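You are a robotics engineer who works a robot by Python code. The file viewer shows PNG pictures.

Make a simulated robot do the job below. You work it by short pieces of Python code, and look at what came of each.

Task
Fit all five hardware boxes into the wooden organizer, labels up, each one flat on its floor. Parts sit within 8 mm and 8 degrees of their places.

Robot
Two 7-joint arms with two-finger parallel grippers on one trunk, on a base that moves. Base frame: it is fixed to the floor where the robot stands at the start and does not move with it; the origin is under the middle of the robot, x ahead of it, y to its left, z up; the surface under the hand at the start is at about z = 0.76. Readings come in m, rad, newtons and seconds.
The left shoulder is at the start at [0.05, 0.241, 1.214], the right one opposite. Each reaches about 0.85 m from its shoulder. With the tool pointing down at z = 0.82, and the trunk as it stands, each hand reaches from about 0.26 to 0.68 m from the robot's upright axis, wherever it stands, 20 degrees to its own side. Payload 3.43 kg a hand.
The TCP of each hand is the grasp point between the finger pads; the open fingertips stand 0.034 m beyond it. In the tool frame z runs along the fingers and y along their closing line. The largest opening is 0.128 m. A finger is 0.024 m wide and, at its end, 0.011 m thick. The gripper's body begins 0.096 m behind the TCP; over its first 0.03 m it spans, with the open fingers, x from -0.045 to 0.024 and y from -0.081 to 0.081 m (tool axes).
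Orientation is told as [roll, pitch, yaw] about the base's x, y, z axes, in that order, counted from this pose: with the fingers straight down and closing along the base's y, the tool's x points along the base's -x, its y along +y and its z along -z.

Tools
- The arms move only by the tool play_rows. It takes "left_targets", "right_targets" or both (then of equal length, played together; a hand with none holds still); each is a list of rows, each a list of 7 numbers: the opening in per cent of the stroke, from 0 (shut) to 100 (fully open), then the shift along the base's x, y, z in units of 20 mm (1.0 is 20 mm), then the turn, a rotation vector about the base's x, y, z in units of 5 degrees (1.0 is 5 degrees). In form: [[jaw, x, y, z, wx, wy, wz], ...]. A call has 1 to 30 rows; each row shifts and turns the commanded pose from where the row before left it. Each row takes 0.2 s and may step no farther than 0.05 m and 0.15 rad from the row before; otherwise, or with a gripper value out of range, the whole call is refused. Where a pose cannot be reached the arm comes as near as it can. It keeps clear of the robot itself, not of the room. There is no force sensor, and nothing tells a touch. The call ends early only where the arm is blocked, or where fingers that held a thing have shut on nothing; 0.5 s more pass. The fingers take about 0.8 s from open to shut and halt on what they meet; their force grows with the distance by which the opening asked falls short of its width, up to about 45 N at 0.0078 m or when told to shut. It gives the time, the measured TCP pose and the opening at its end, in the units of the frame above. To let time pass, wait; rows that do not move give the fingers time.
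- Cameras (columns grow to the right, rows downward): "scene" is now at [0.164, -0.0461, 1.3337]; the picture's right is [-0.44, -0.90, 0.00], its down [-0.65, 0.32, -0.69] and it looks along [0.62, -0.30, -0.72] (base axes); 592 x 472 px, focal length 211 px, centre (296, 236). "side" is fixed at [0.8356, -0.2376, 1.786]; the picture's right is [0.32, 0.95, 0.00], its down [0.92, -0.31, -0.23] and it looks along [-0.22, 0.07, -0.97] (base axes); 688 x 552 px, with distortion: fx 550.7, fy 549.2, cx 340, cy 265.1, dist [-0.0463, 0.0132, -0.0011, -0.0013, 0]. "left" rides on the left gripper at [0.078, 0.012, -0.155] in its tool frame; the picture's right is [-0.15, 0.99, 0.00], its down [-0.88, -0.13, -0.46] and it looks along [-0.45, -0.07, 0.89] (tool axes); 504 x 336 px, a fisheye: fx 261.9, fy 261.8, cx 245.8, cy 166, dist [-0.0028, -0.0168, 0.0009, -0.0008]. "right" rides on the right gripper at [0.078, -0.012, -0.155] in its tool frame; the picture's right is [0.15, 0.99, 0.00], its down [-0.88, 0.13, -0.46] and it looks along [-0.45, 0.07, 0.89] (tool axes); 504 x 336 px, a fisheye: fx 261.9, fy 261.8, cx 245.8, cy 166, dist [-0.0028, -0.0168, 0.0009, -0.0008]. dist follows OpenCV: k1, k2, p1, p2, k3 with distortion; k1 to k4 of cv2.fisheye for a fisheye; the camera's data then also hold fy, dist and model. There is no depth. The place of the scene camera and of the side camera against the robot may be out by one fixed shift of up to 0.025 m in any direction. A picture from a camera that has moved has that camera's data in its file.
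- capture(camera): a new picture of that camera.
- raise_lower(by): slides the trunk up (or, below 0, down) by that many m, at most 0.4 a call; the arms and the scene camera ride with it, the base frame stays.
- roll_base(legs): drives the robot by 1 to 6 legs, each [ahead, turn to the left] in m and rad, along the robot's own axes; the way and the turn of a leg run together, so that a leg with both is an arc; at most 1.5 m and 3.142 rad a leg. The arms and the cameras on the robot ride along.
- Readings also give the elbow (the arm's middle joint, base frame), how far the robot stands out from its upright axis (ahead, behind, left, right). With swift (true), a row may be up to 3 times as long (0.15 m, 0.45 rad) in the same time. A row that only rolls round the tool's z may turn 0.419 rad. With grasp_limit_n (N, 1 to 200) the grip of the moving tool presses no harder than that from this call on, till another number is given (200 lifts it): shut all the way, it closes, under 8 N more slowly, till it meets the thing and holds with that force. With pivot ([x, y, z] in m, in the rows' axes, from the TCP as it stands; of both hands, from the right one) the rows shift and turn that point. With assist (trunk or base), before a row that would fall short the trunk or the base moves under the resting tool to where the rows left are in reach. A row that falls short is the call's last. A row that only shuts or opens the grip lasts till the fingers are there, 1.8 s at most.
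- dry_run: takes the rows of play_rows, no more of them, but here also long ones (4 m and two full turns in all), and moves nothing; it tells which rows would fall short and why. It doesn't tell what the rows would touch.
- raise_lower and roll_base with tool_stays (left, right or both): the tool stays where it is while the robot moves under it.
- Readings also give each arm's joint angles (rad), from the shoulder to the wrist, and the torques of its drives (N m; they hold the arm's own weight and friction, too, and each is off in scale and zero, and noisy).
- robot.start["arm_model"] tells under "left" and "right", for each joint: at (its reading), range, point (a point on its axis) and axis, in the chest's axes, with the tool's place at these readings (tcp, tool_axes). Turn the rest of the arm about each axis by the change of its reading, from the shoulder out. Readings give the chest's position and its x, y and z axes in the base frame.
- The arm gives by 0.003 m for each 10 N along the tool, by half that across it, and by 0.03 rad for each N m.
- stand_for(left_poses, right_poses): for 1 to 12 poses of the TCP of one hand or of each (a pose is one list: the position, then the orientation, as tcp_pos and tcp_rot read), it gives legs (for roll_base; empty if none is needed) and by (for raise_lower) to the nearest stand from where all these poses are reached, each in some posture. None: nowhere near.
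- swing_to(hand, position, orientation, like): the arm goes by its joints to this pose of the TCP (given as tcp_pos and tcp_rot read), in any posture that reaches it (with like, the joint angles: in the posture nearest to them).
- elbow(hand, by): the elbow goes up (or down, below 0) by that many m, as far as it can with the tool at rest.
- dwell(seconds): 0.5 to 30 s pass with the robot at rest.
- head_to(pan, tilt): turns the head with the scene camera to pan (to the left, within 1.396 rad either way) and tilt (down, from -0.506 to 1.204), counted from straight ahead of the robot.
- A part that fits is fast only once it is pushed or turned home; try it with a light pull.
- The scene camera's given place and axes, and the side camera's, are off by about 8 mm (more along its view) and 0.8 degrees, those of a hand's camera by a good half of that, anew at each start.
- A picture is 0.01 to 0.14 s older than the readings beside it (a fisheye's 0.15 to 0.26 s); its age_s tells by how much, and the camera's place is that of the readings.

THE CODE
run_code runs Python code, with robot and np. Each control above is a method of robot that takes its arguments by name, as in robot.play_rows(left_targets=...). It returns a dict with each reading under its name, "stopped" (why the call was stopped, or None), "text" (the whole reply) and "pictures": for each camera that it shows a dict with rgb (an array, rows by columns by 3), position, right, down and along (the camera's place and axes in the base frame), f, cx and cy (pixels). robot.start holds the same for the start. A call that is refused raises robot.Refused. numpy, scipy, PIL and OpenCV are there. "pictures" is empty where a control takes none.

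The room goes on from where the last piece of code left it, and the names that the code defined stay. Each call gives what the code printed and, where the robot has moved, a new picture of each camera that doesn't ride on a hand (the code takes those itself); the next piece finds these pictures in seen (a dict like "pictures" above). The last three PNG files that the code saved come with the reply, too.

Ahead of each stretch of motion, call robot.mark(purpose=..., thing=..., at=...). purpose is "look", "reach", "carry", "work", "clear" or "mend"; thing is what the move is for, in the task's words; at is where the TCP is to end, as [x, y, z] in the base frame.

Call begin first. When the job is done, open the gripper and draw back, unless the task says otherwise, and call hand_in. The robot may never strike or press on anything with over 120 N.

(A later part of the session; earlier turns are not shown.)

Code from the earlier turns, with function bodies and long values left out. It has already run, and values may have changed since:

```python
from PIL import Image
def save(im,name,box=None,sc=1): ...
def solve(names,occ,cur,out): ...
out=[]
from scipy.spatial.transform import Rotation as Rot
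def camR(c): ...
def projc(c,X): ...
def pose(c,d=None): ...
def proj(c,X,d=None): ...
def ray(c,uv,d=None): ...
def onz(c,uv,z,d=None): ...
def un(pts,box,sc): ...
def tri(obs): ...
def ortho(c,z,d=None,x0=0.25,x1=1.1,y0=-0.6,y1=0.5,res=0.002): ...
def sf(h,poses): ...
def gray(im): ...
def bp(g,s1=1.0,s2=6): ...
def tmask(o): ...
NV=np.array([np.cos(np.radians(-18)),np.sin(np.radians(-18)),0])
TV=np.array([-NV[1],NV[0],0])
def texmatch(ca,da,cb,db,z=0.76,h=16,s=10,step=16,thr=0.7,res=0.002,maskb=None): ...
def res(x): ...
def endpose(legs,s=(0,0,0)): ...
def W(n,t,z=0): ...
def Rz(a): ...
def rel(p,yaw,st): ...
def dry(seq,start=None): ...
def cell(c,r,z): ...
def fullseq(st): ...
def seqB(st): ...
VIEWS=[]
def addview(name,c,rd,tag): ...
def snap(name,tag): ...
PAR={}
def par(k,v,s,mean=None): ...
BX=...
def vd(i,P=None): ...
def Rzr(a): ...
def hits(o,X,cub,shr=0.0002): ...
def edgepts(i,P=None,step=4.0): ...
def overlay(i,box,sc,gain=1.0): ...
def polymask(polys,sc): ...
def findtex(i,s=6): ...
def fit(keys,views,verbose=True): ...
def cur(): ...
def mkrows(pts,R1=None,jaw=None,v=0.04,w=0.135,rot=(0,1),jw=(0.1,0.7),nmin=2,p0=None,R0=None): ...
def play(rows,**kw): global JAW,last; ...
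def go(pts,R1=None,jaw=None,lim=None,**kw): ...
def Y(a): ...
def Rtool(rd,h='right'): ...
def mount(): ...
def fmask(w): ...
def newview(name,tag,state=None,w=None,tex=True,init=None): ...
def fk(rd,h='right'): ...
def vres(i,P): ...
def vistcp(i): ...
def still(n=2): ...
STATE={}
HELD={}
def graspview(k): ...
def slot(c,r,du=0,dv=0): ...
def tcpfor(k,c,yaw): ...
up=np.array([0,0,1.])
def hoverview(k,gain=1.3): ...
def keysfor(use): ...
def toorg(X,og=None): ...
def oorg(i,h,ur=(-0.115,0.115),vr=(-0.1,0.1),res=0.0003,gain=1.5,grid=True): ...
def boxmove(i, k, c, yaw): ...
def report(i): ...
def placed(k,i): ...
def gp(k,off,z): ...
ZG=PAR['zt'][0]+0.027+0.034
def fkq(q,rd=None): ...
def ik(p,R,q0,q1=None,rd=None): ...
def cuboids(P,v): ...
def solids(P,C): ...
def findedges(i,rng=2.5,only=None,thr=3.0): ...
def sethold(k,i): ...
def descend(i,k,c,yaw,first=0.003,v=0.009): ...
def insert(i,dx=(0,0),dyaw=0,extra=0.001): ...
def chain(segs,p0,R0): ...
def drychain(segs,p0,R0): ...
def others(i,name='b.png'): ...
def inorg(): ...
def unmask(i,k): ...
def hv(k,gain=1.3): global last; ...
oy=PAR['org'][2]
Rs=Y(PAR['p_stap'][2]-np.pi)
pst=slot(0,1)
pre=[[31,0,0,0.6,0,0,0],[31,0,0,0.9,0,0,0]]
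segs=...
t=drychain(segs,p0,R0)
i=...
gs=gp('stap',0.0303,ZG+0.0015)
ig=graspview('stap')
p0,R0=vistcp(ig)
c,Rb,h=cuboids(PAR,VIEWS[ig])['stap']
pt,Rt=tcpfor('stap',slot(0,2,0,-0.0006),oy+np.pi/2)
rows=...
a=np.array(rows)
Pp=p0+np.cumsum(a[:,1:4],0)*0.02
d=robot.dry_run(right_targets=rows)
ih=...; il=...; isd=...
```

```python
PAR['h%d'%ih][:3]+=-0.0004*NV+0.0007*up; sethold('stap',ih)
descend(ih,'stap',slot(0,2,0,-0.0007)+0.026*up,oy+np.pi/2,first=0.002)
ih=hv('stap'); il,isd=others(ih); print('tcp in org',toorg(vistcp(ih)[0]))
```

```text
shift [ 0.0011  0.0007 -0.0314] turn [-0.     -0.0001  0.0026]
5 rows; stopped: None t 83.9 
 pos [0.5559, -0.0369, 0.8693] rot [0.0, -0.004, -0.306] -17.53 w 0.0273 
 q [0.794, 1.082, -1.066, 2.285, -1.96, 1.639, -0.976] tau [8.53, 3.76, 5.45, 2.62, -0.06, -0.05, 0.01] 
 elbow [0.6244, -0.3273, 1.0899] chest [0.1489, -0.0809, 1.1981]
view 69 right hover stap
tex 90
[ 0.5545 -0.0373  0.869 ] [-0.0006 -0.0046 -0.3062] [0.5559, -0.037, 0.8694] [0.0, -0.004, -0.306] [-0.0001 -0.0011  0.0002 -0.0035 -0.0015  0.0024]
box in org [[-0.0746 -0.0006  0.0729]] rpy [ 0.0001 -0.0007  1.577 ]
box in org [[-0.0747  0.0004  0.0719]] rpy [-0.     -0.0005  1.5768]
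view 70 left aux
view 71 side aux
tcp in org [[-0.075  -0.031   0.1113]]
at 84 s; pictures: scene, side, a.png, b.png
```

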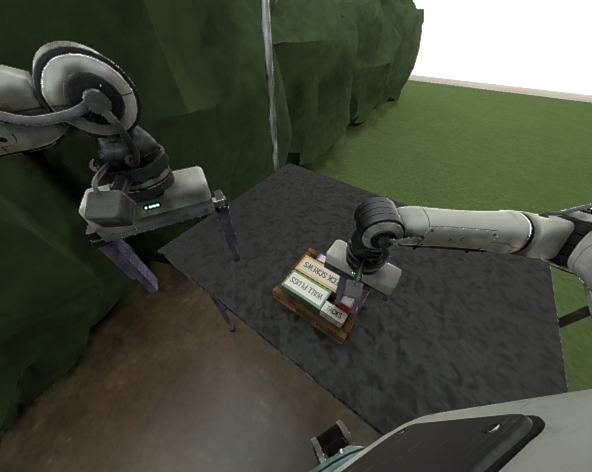

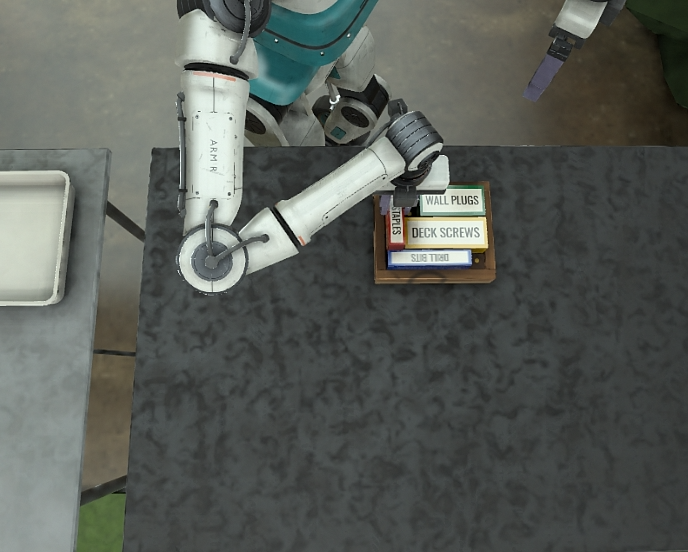

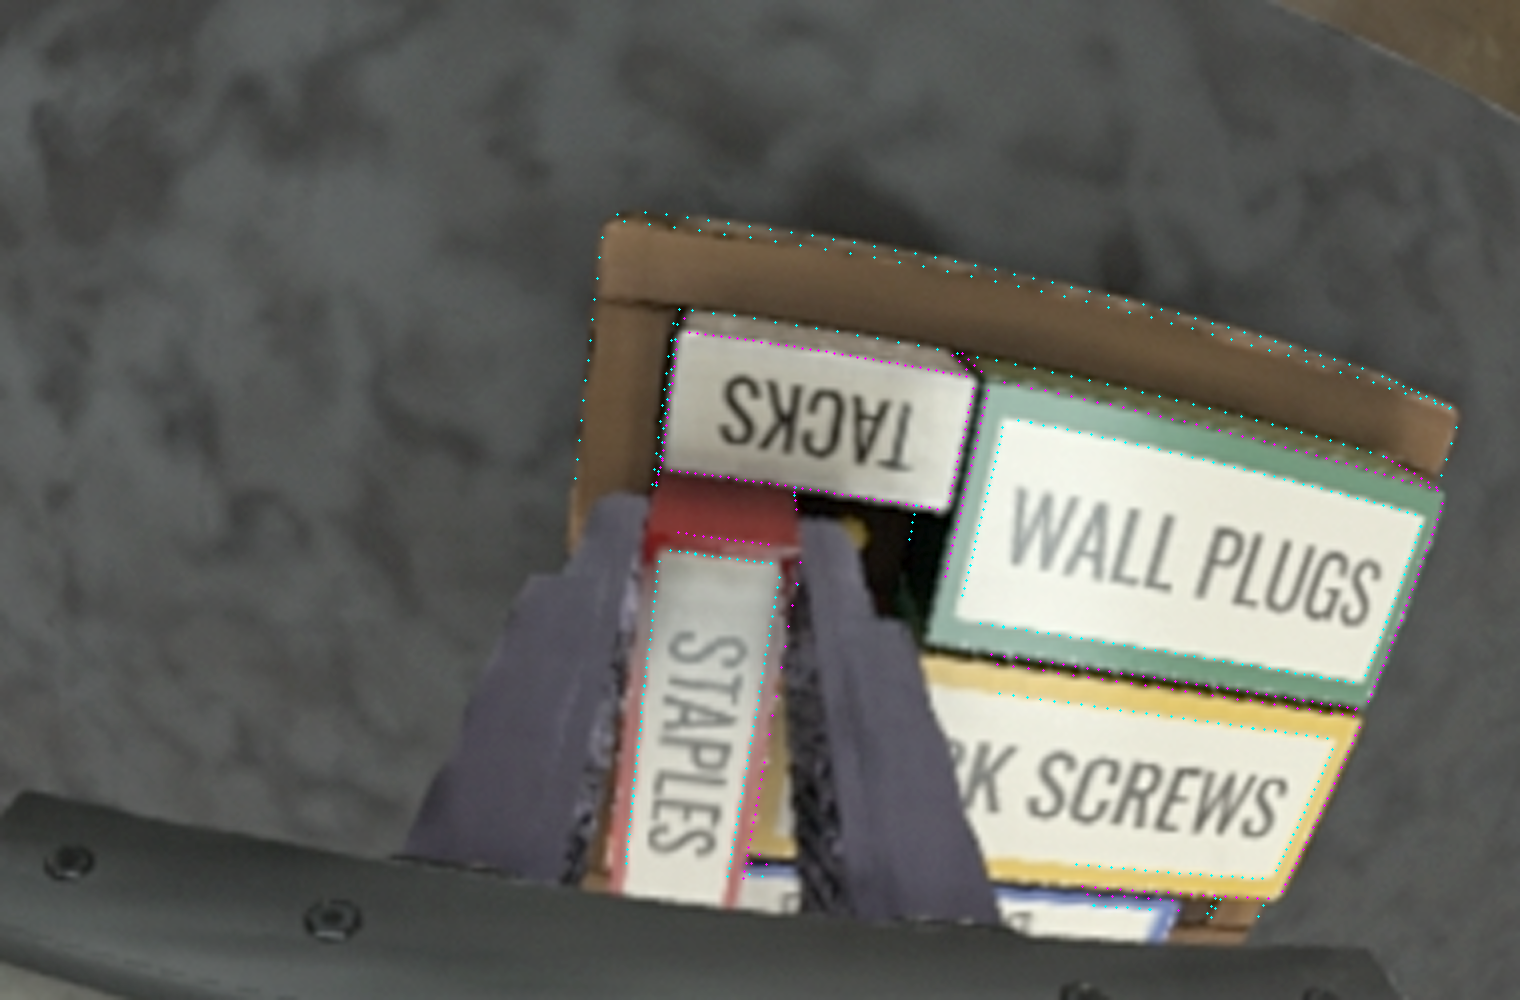

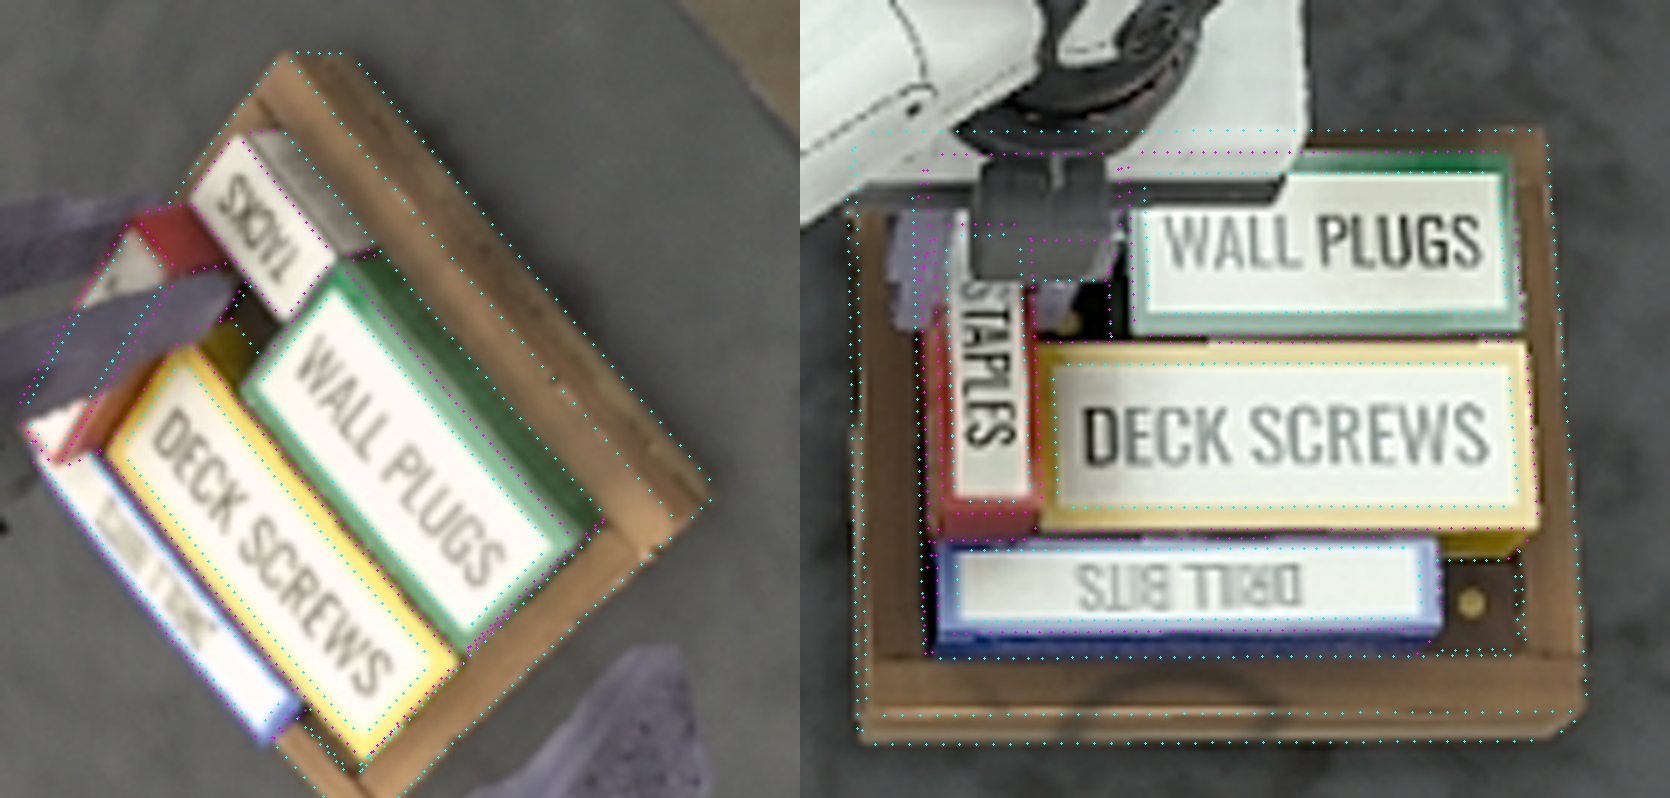

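```python
insert(ih,(-0.0002,0),0.0,extra=0.002)
ih=hv('stap'); il,isd=others(ih); print('tcp in org',toorg(vistcp(ih)[0]))
```

```text
5 rows; stopped: None t 85.7 
 pos [0.5559, -0.0372, 0.8424] rot [-0.002, -0.004, -0.306] -17.53 w 0.0273 
 q [0.745, 1.073, -1.101, 2.248, -2.03, 1.583, -0.991] tau [8.7, 4.25, 5.5, 3.08, -0.05, -0.02, -0.02] 
 elbow [0.62, -0.33, 1.0894] chest [0.1489, -0.0809, 1.1981]
view 72 right hover stap
tex 72
[ 0.555  -0.0378  0.8428] [-0.0006 -0.0026 -0.3061] [0.556, -0.0372, 0.8426] [0.0, -0.004, -0.306] [-0.0011 -0.0014 -0.0008  0.0001 -0.0013  0.0015]
box in org [[-0.0749 -0.      0.0467]] rpy [ 0.     -0.0028  1.577 ]
box in org [[-0.0748  0.0006  0.0457]] rpy [ 0.0001 -0.0027  1.577 ]
view 73 left aux
view 74 side aux
tcp in org [[-0.0751 -0.0307  0.0852]]
at 86 s; pictures: scene, side, a.png, b.png
```

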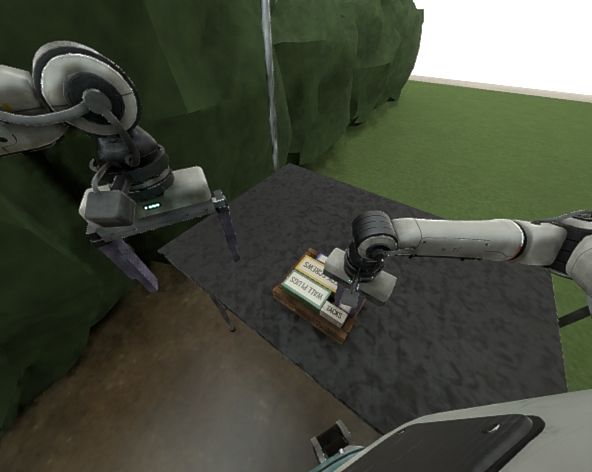

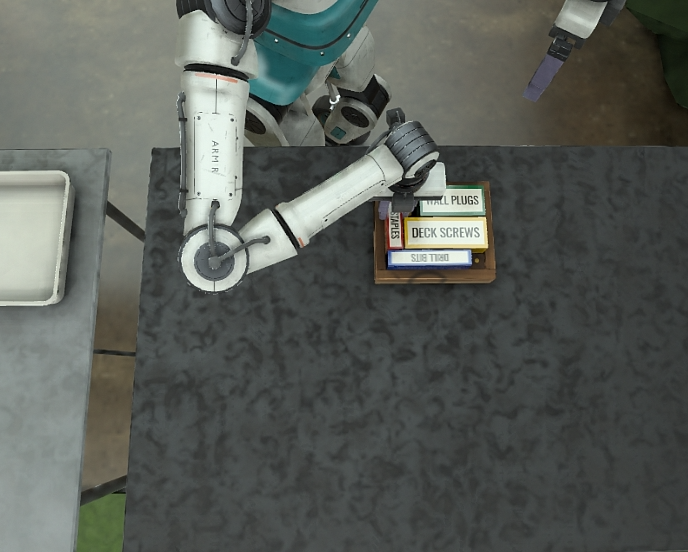

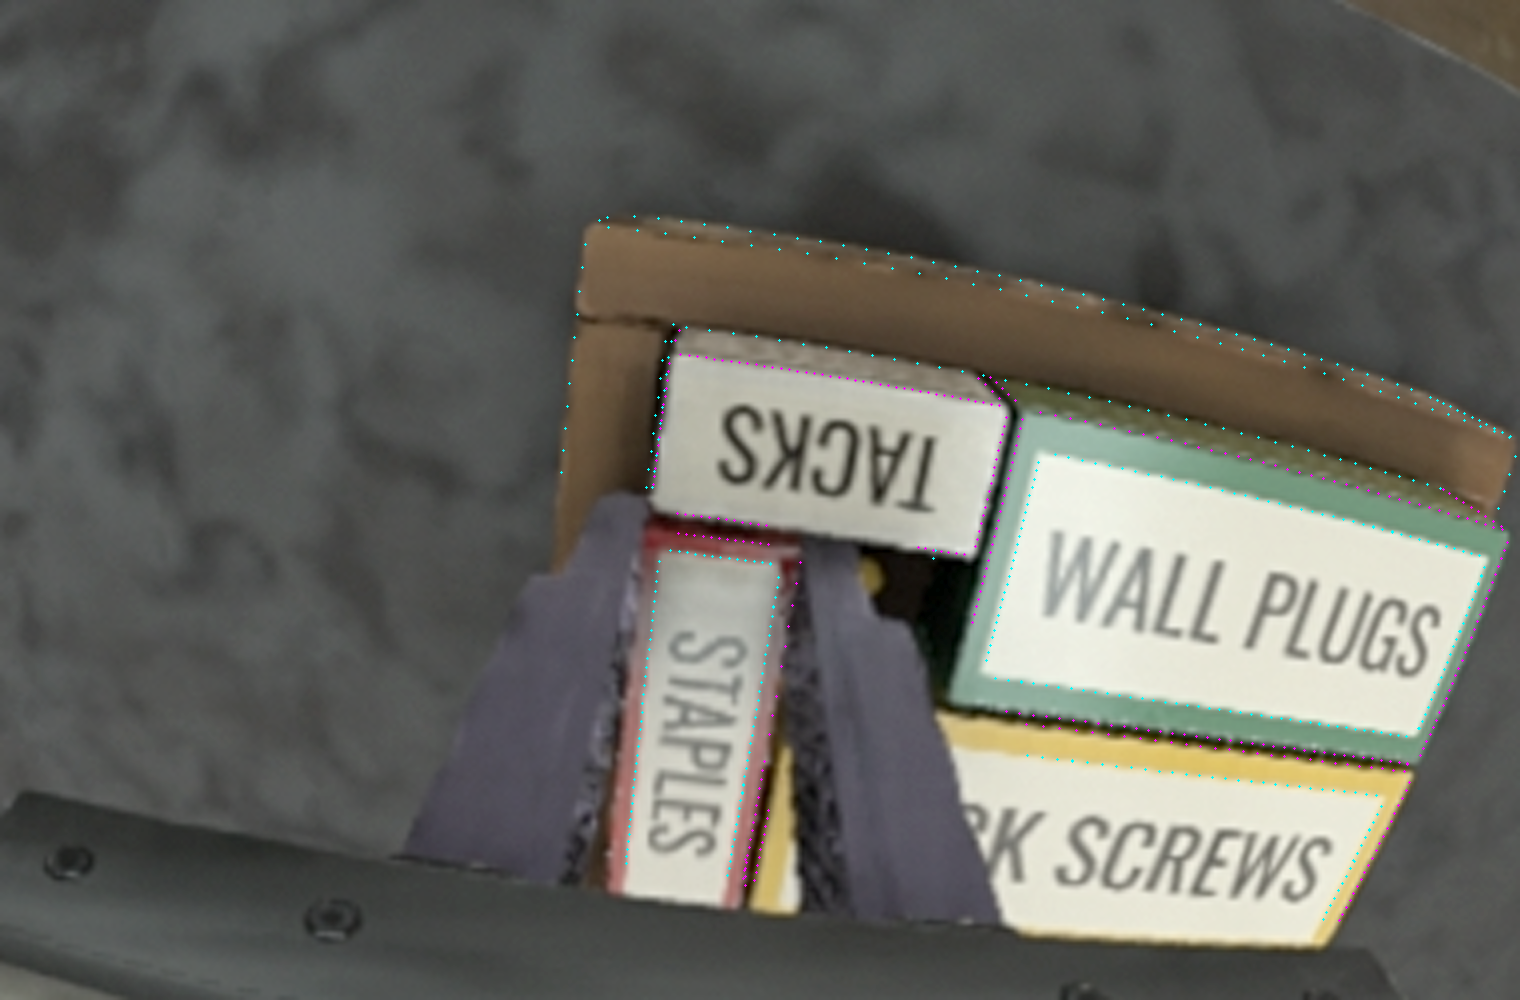

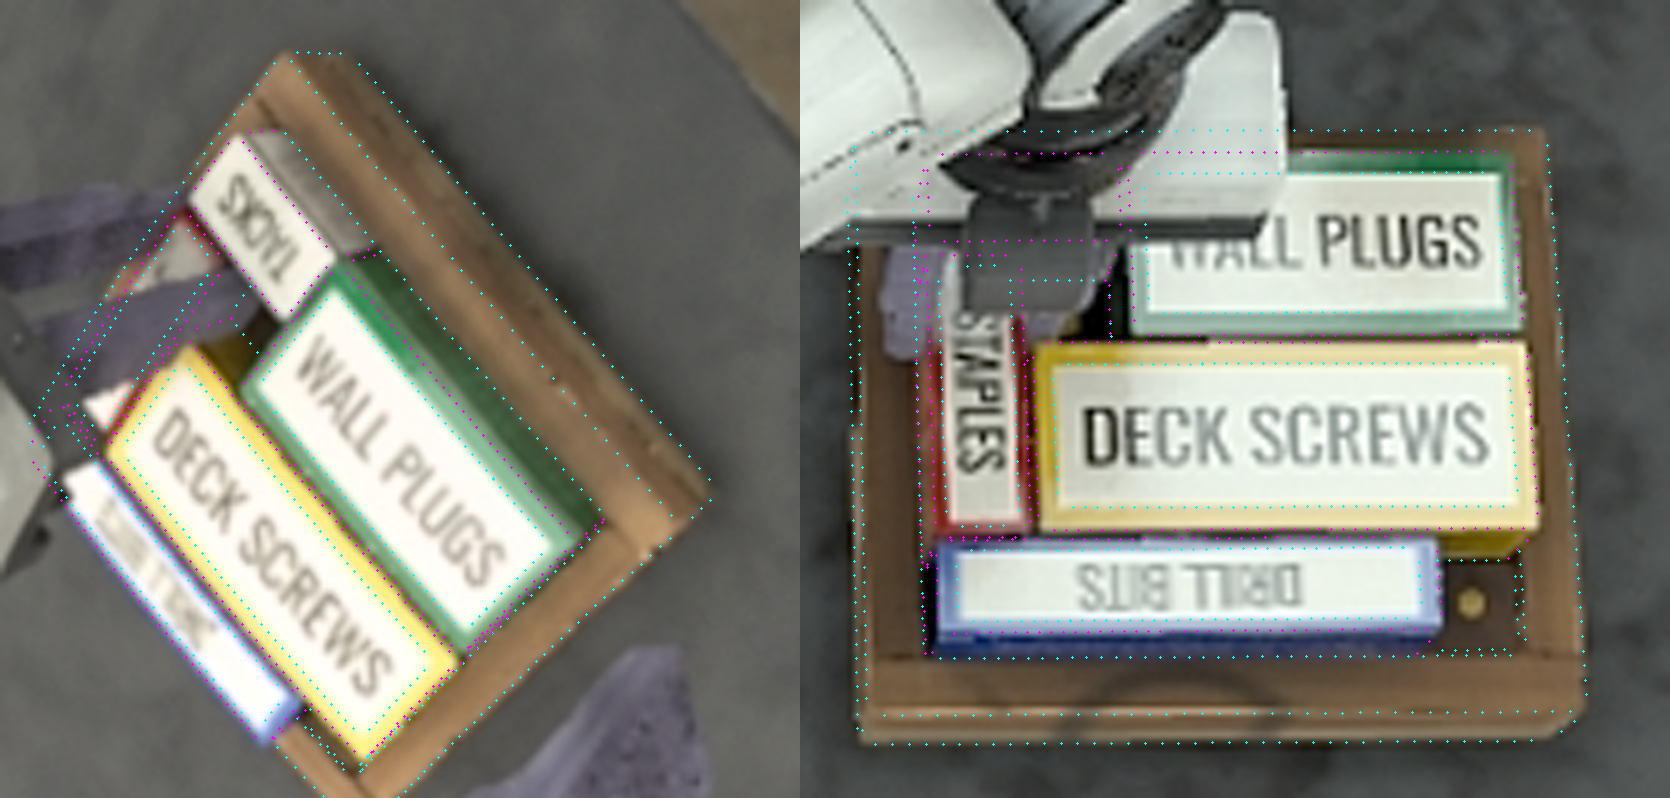

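```python
placed('stap',ih); p0,R0=cur(); pe=W(0.66,0.03,0.99)
JAW=30.
rows=[[30,0,0,0,0,0,0],[30,0,0,0.5,0,0,0],[30,0,0,0.9,0,0,0]]+mkrows([p0+0.11*up,pe],None,100,p0=p0+0.028*up,jw=(0.2,0.9),v=0.036)
d=robot.dry_run(right_targets=rows); print(d['text'])
if 'every row' in d['text']:
    robot.mark(purpose='clear',thing='staples box',at=list(map(float,pe)))
    play(rows); last=robot.dwell(seconds=1.0)
    FS={}
    for k in BX:
        q=PAR['in_'+k]; par('f_'+k,[q[0],q[1],slot(0,0)[2],0,0,q[2]],[0.005,0.005,0.005,0.03,0.03,0.05]); FS[k]='f_'+k
    i=newview('right','final',FS); il,isd=others(i)
    for rg in(2.5,1.5):
        for j in(i,il,isd): findedges(j,rg)
        fit(['v%d'%i]+list(FS.values()),[i,il,isd],False)
    for k,(c,r,w,h) in out[0].items():
        q=PAR['f_'+k]; e=toorg(q[:3])[0]-toorg(slot(c+(w-1)/2,r+(h-1)/2))[0]
        print(k,'off mm',np.round(e*1000,1),'tilt deg',np.round(np.degrees(q[3:5]),1),'yaw deg',round((np.degrees(q[5]-oy)+45)%90-45,1))
    save(VIEWS[isd]['c']['rgb'],'a.png',(360,170,510,295),7); save(VIEWS[i]['c']['rgb'],'c.png',None,2)
```

```text
every row is in reach
11 rows; stopped: None t 89.2 
 pos [0.6351, -0.1747, 0.9903] rot [0.001, -0.006, -0.304] -17.42 w 0.1278 
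 q [0.887, 1.763, -0.846, 2.29, -1.454, 1.529, -1.504] tau [4.26, 5.05, 5.37, -0.47, -0.07, 0.03, 0.03] 
 elbow [0.5415, -0.4619, 1.2347] chest [0.1486, -0.081, 1.1981]
view 75 right final
tex 160
view 76 left aux
view 77 side aux
deck off mm [ 1.2 -0.7 -0.4] tilt deg [-0.2  0.2] yaw deg -0.1
wall off mm [ 0.7 -1.   0.4] tilt deg [-1.4 -0.3] yaw deg -0.1
drill off mm [ 0.9  0.2 -0.3] tilt deg [-0.9  0.3] yaw deg 0.3
stap off mm [ 1.  -0.2 -0.8] tilt deg [-0.2  0.2] yaw deg 0.2
tack off mm [ 1.  -1.2  0.2] tilt deg [-0.4 -1.3] yaw deg 0.5
at 90 s; pictures: scene, side, b.png, a.png, c.png
```

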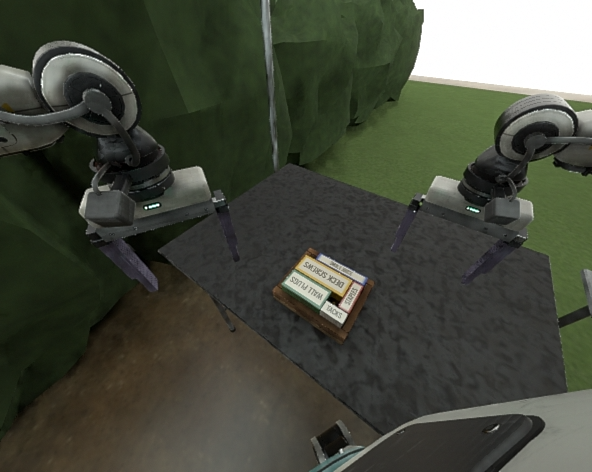

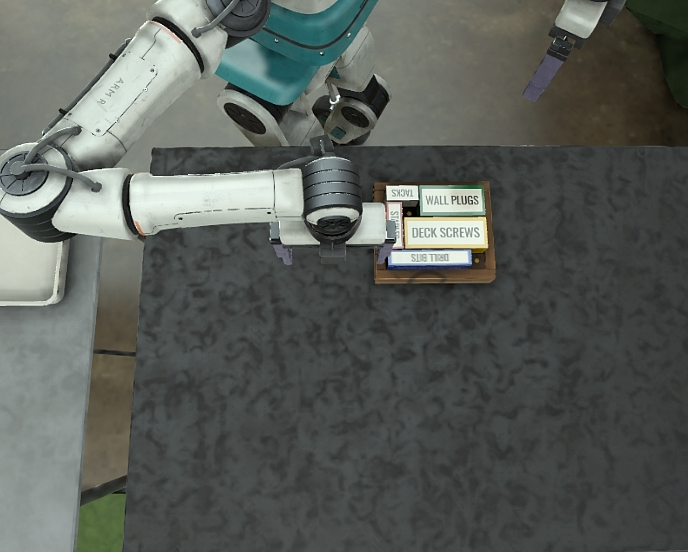

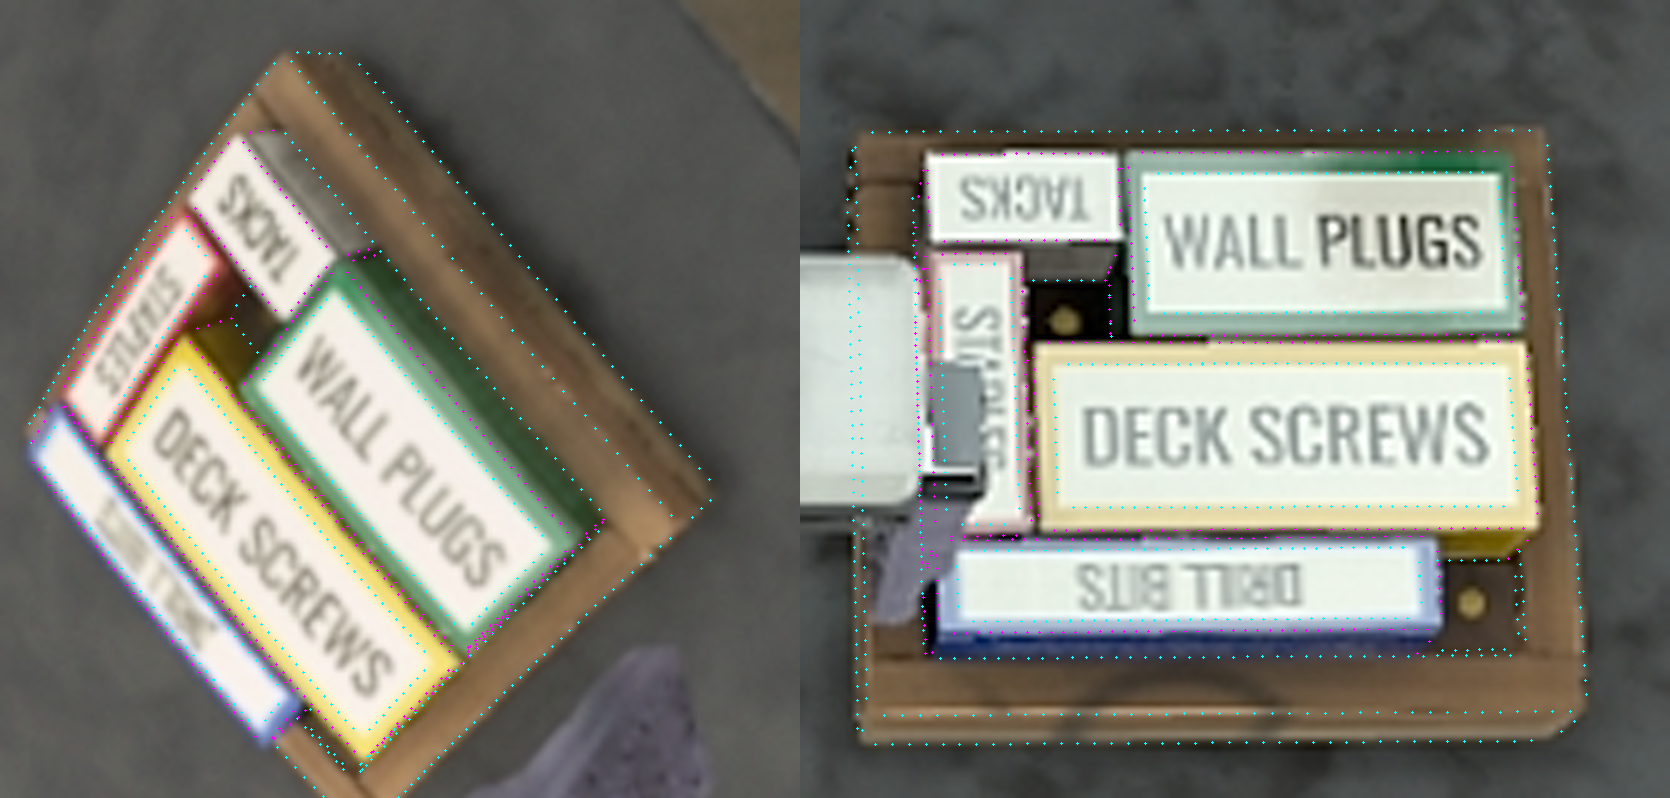

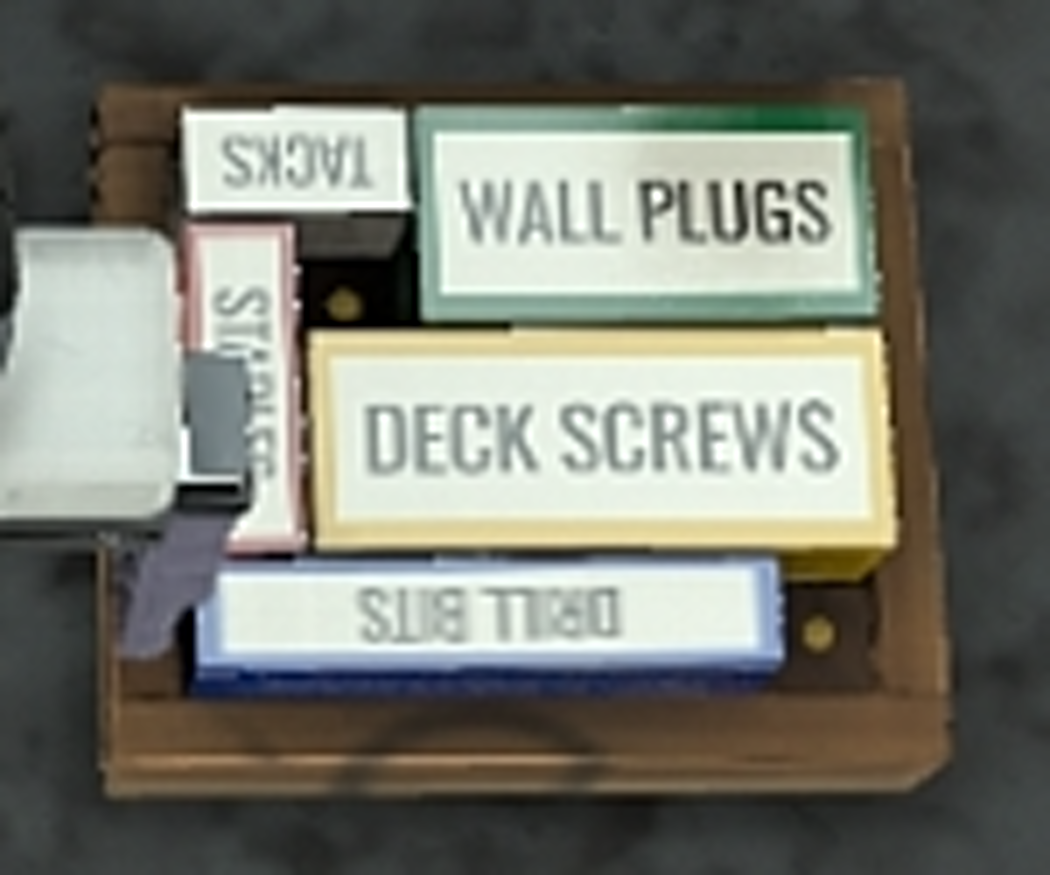

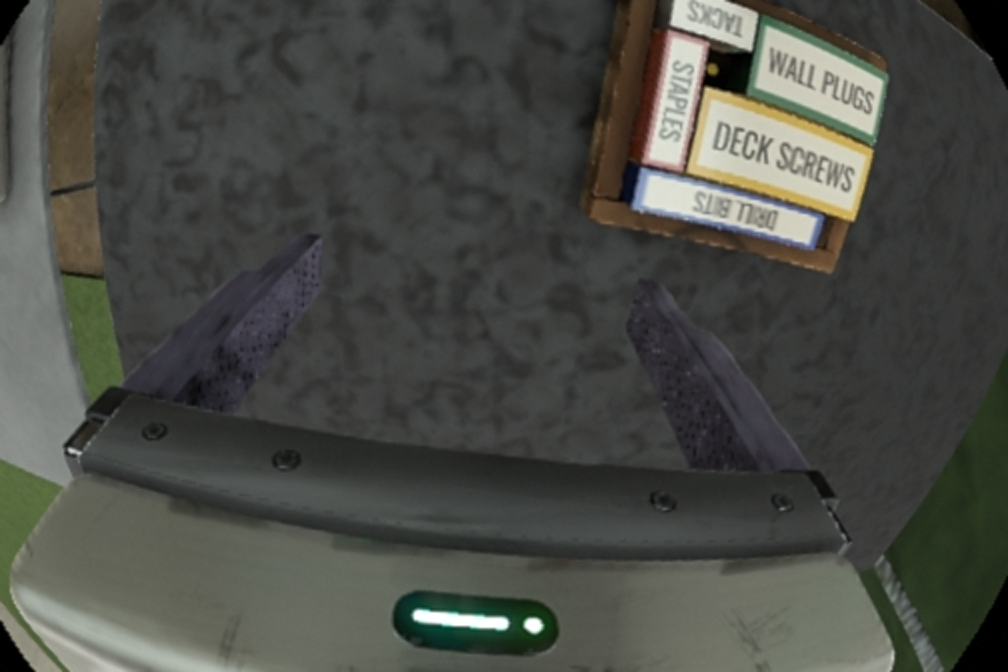

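Request:
hand_in()

```text
Handed in.
```

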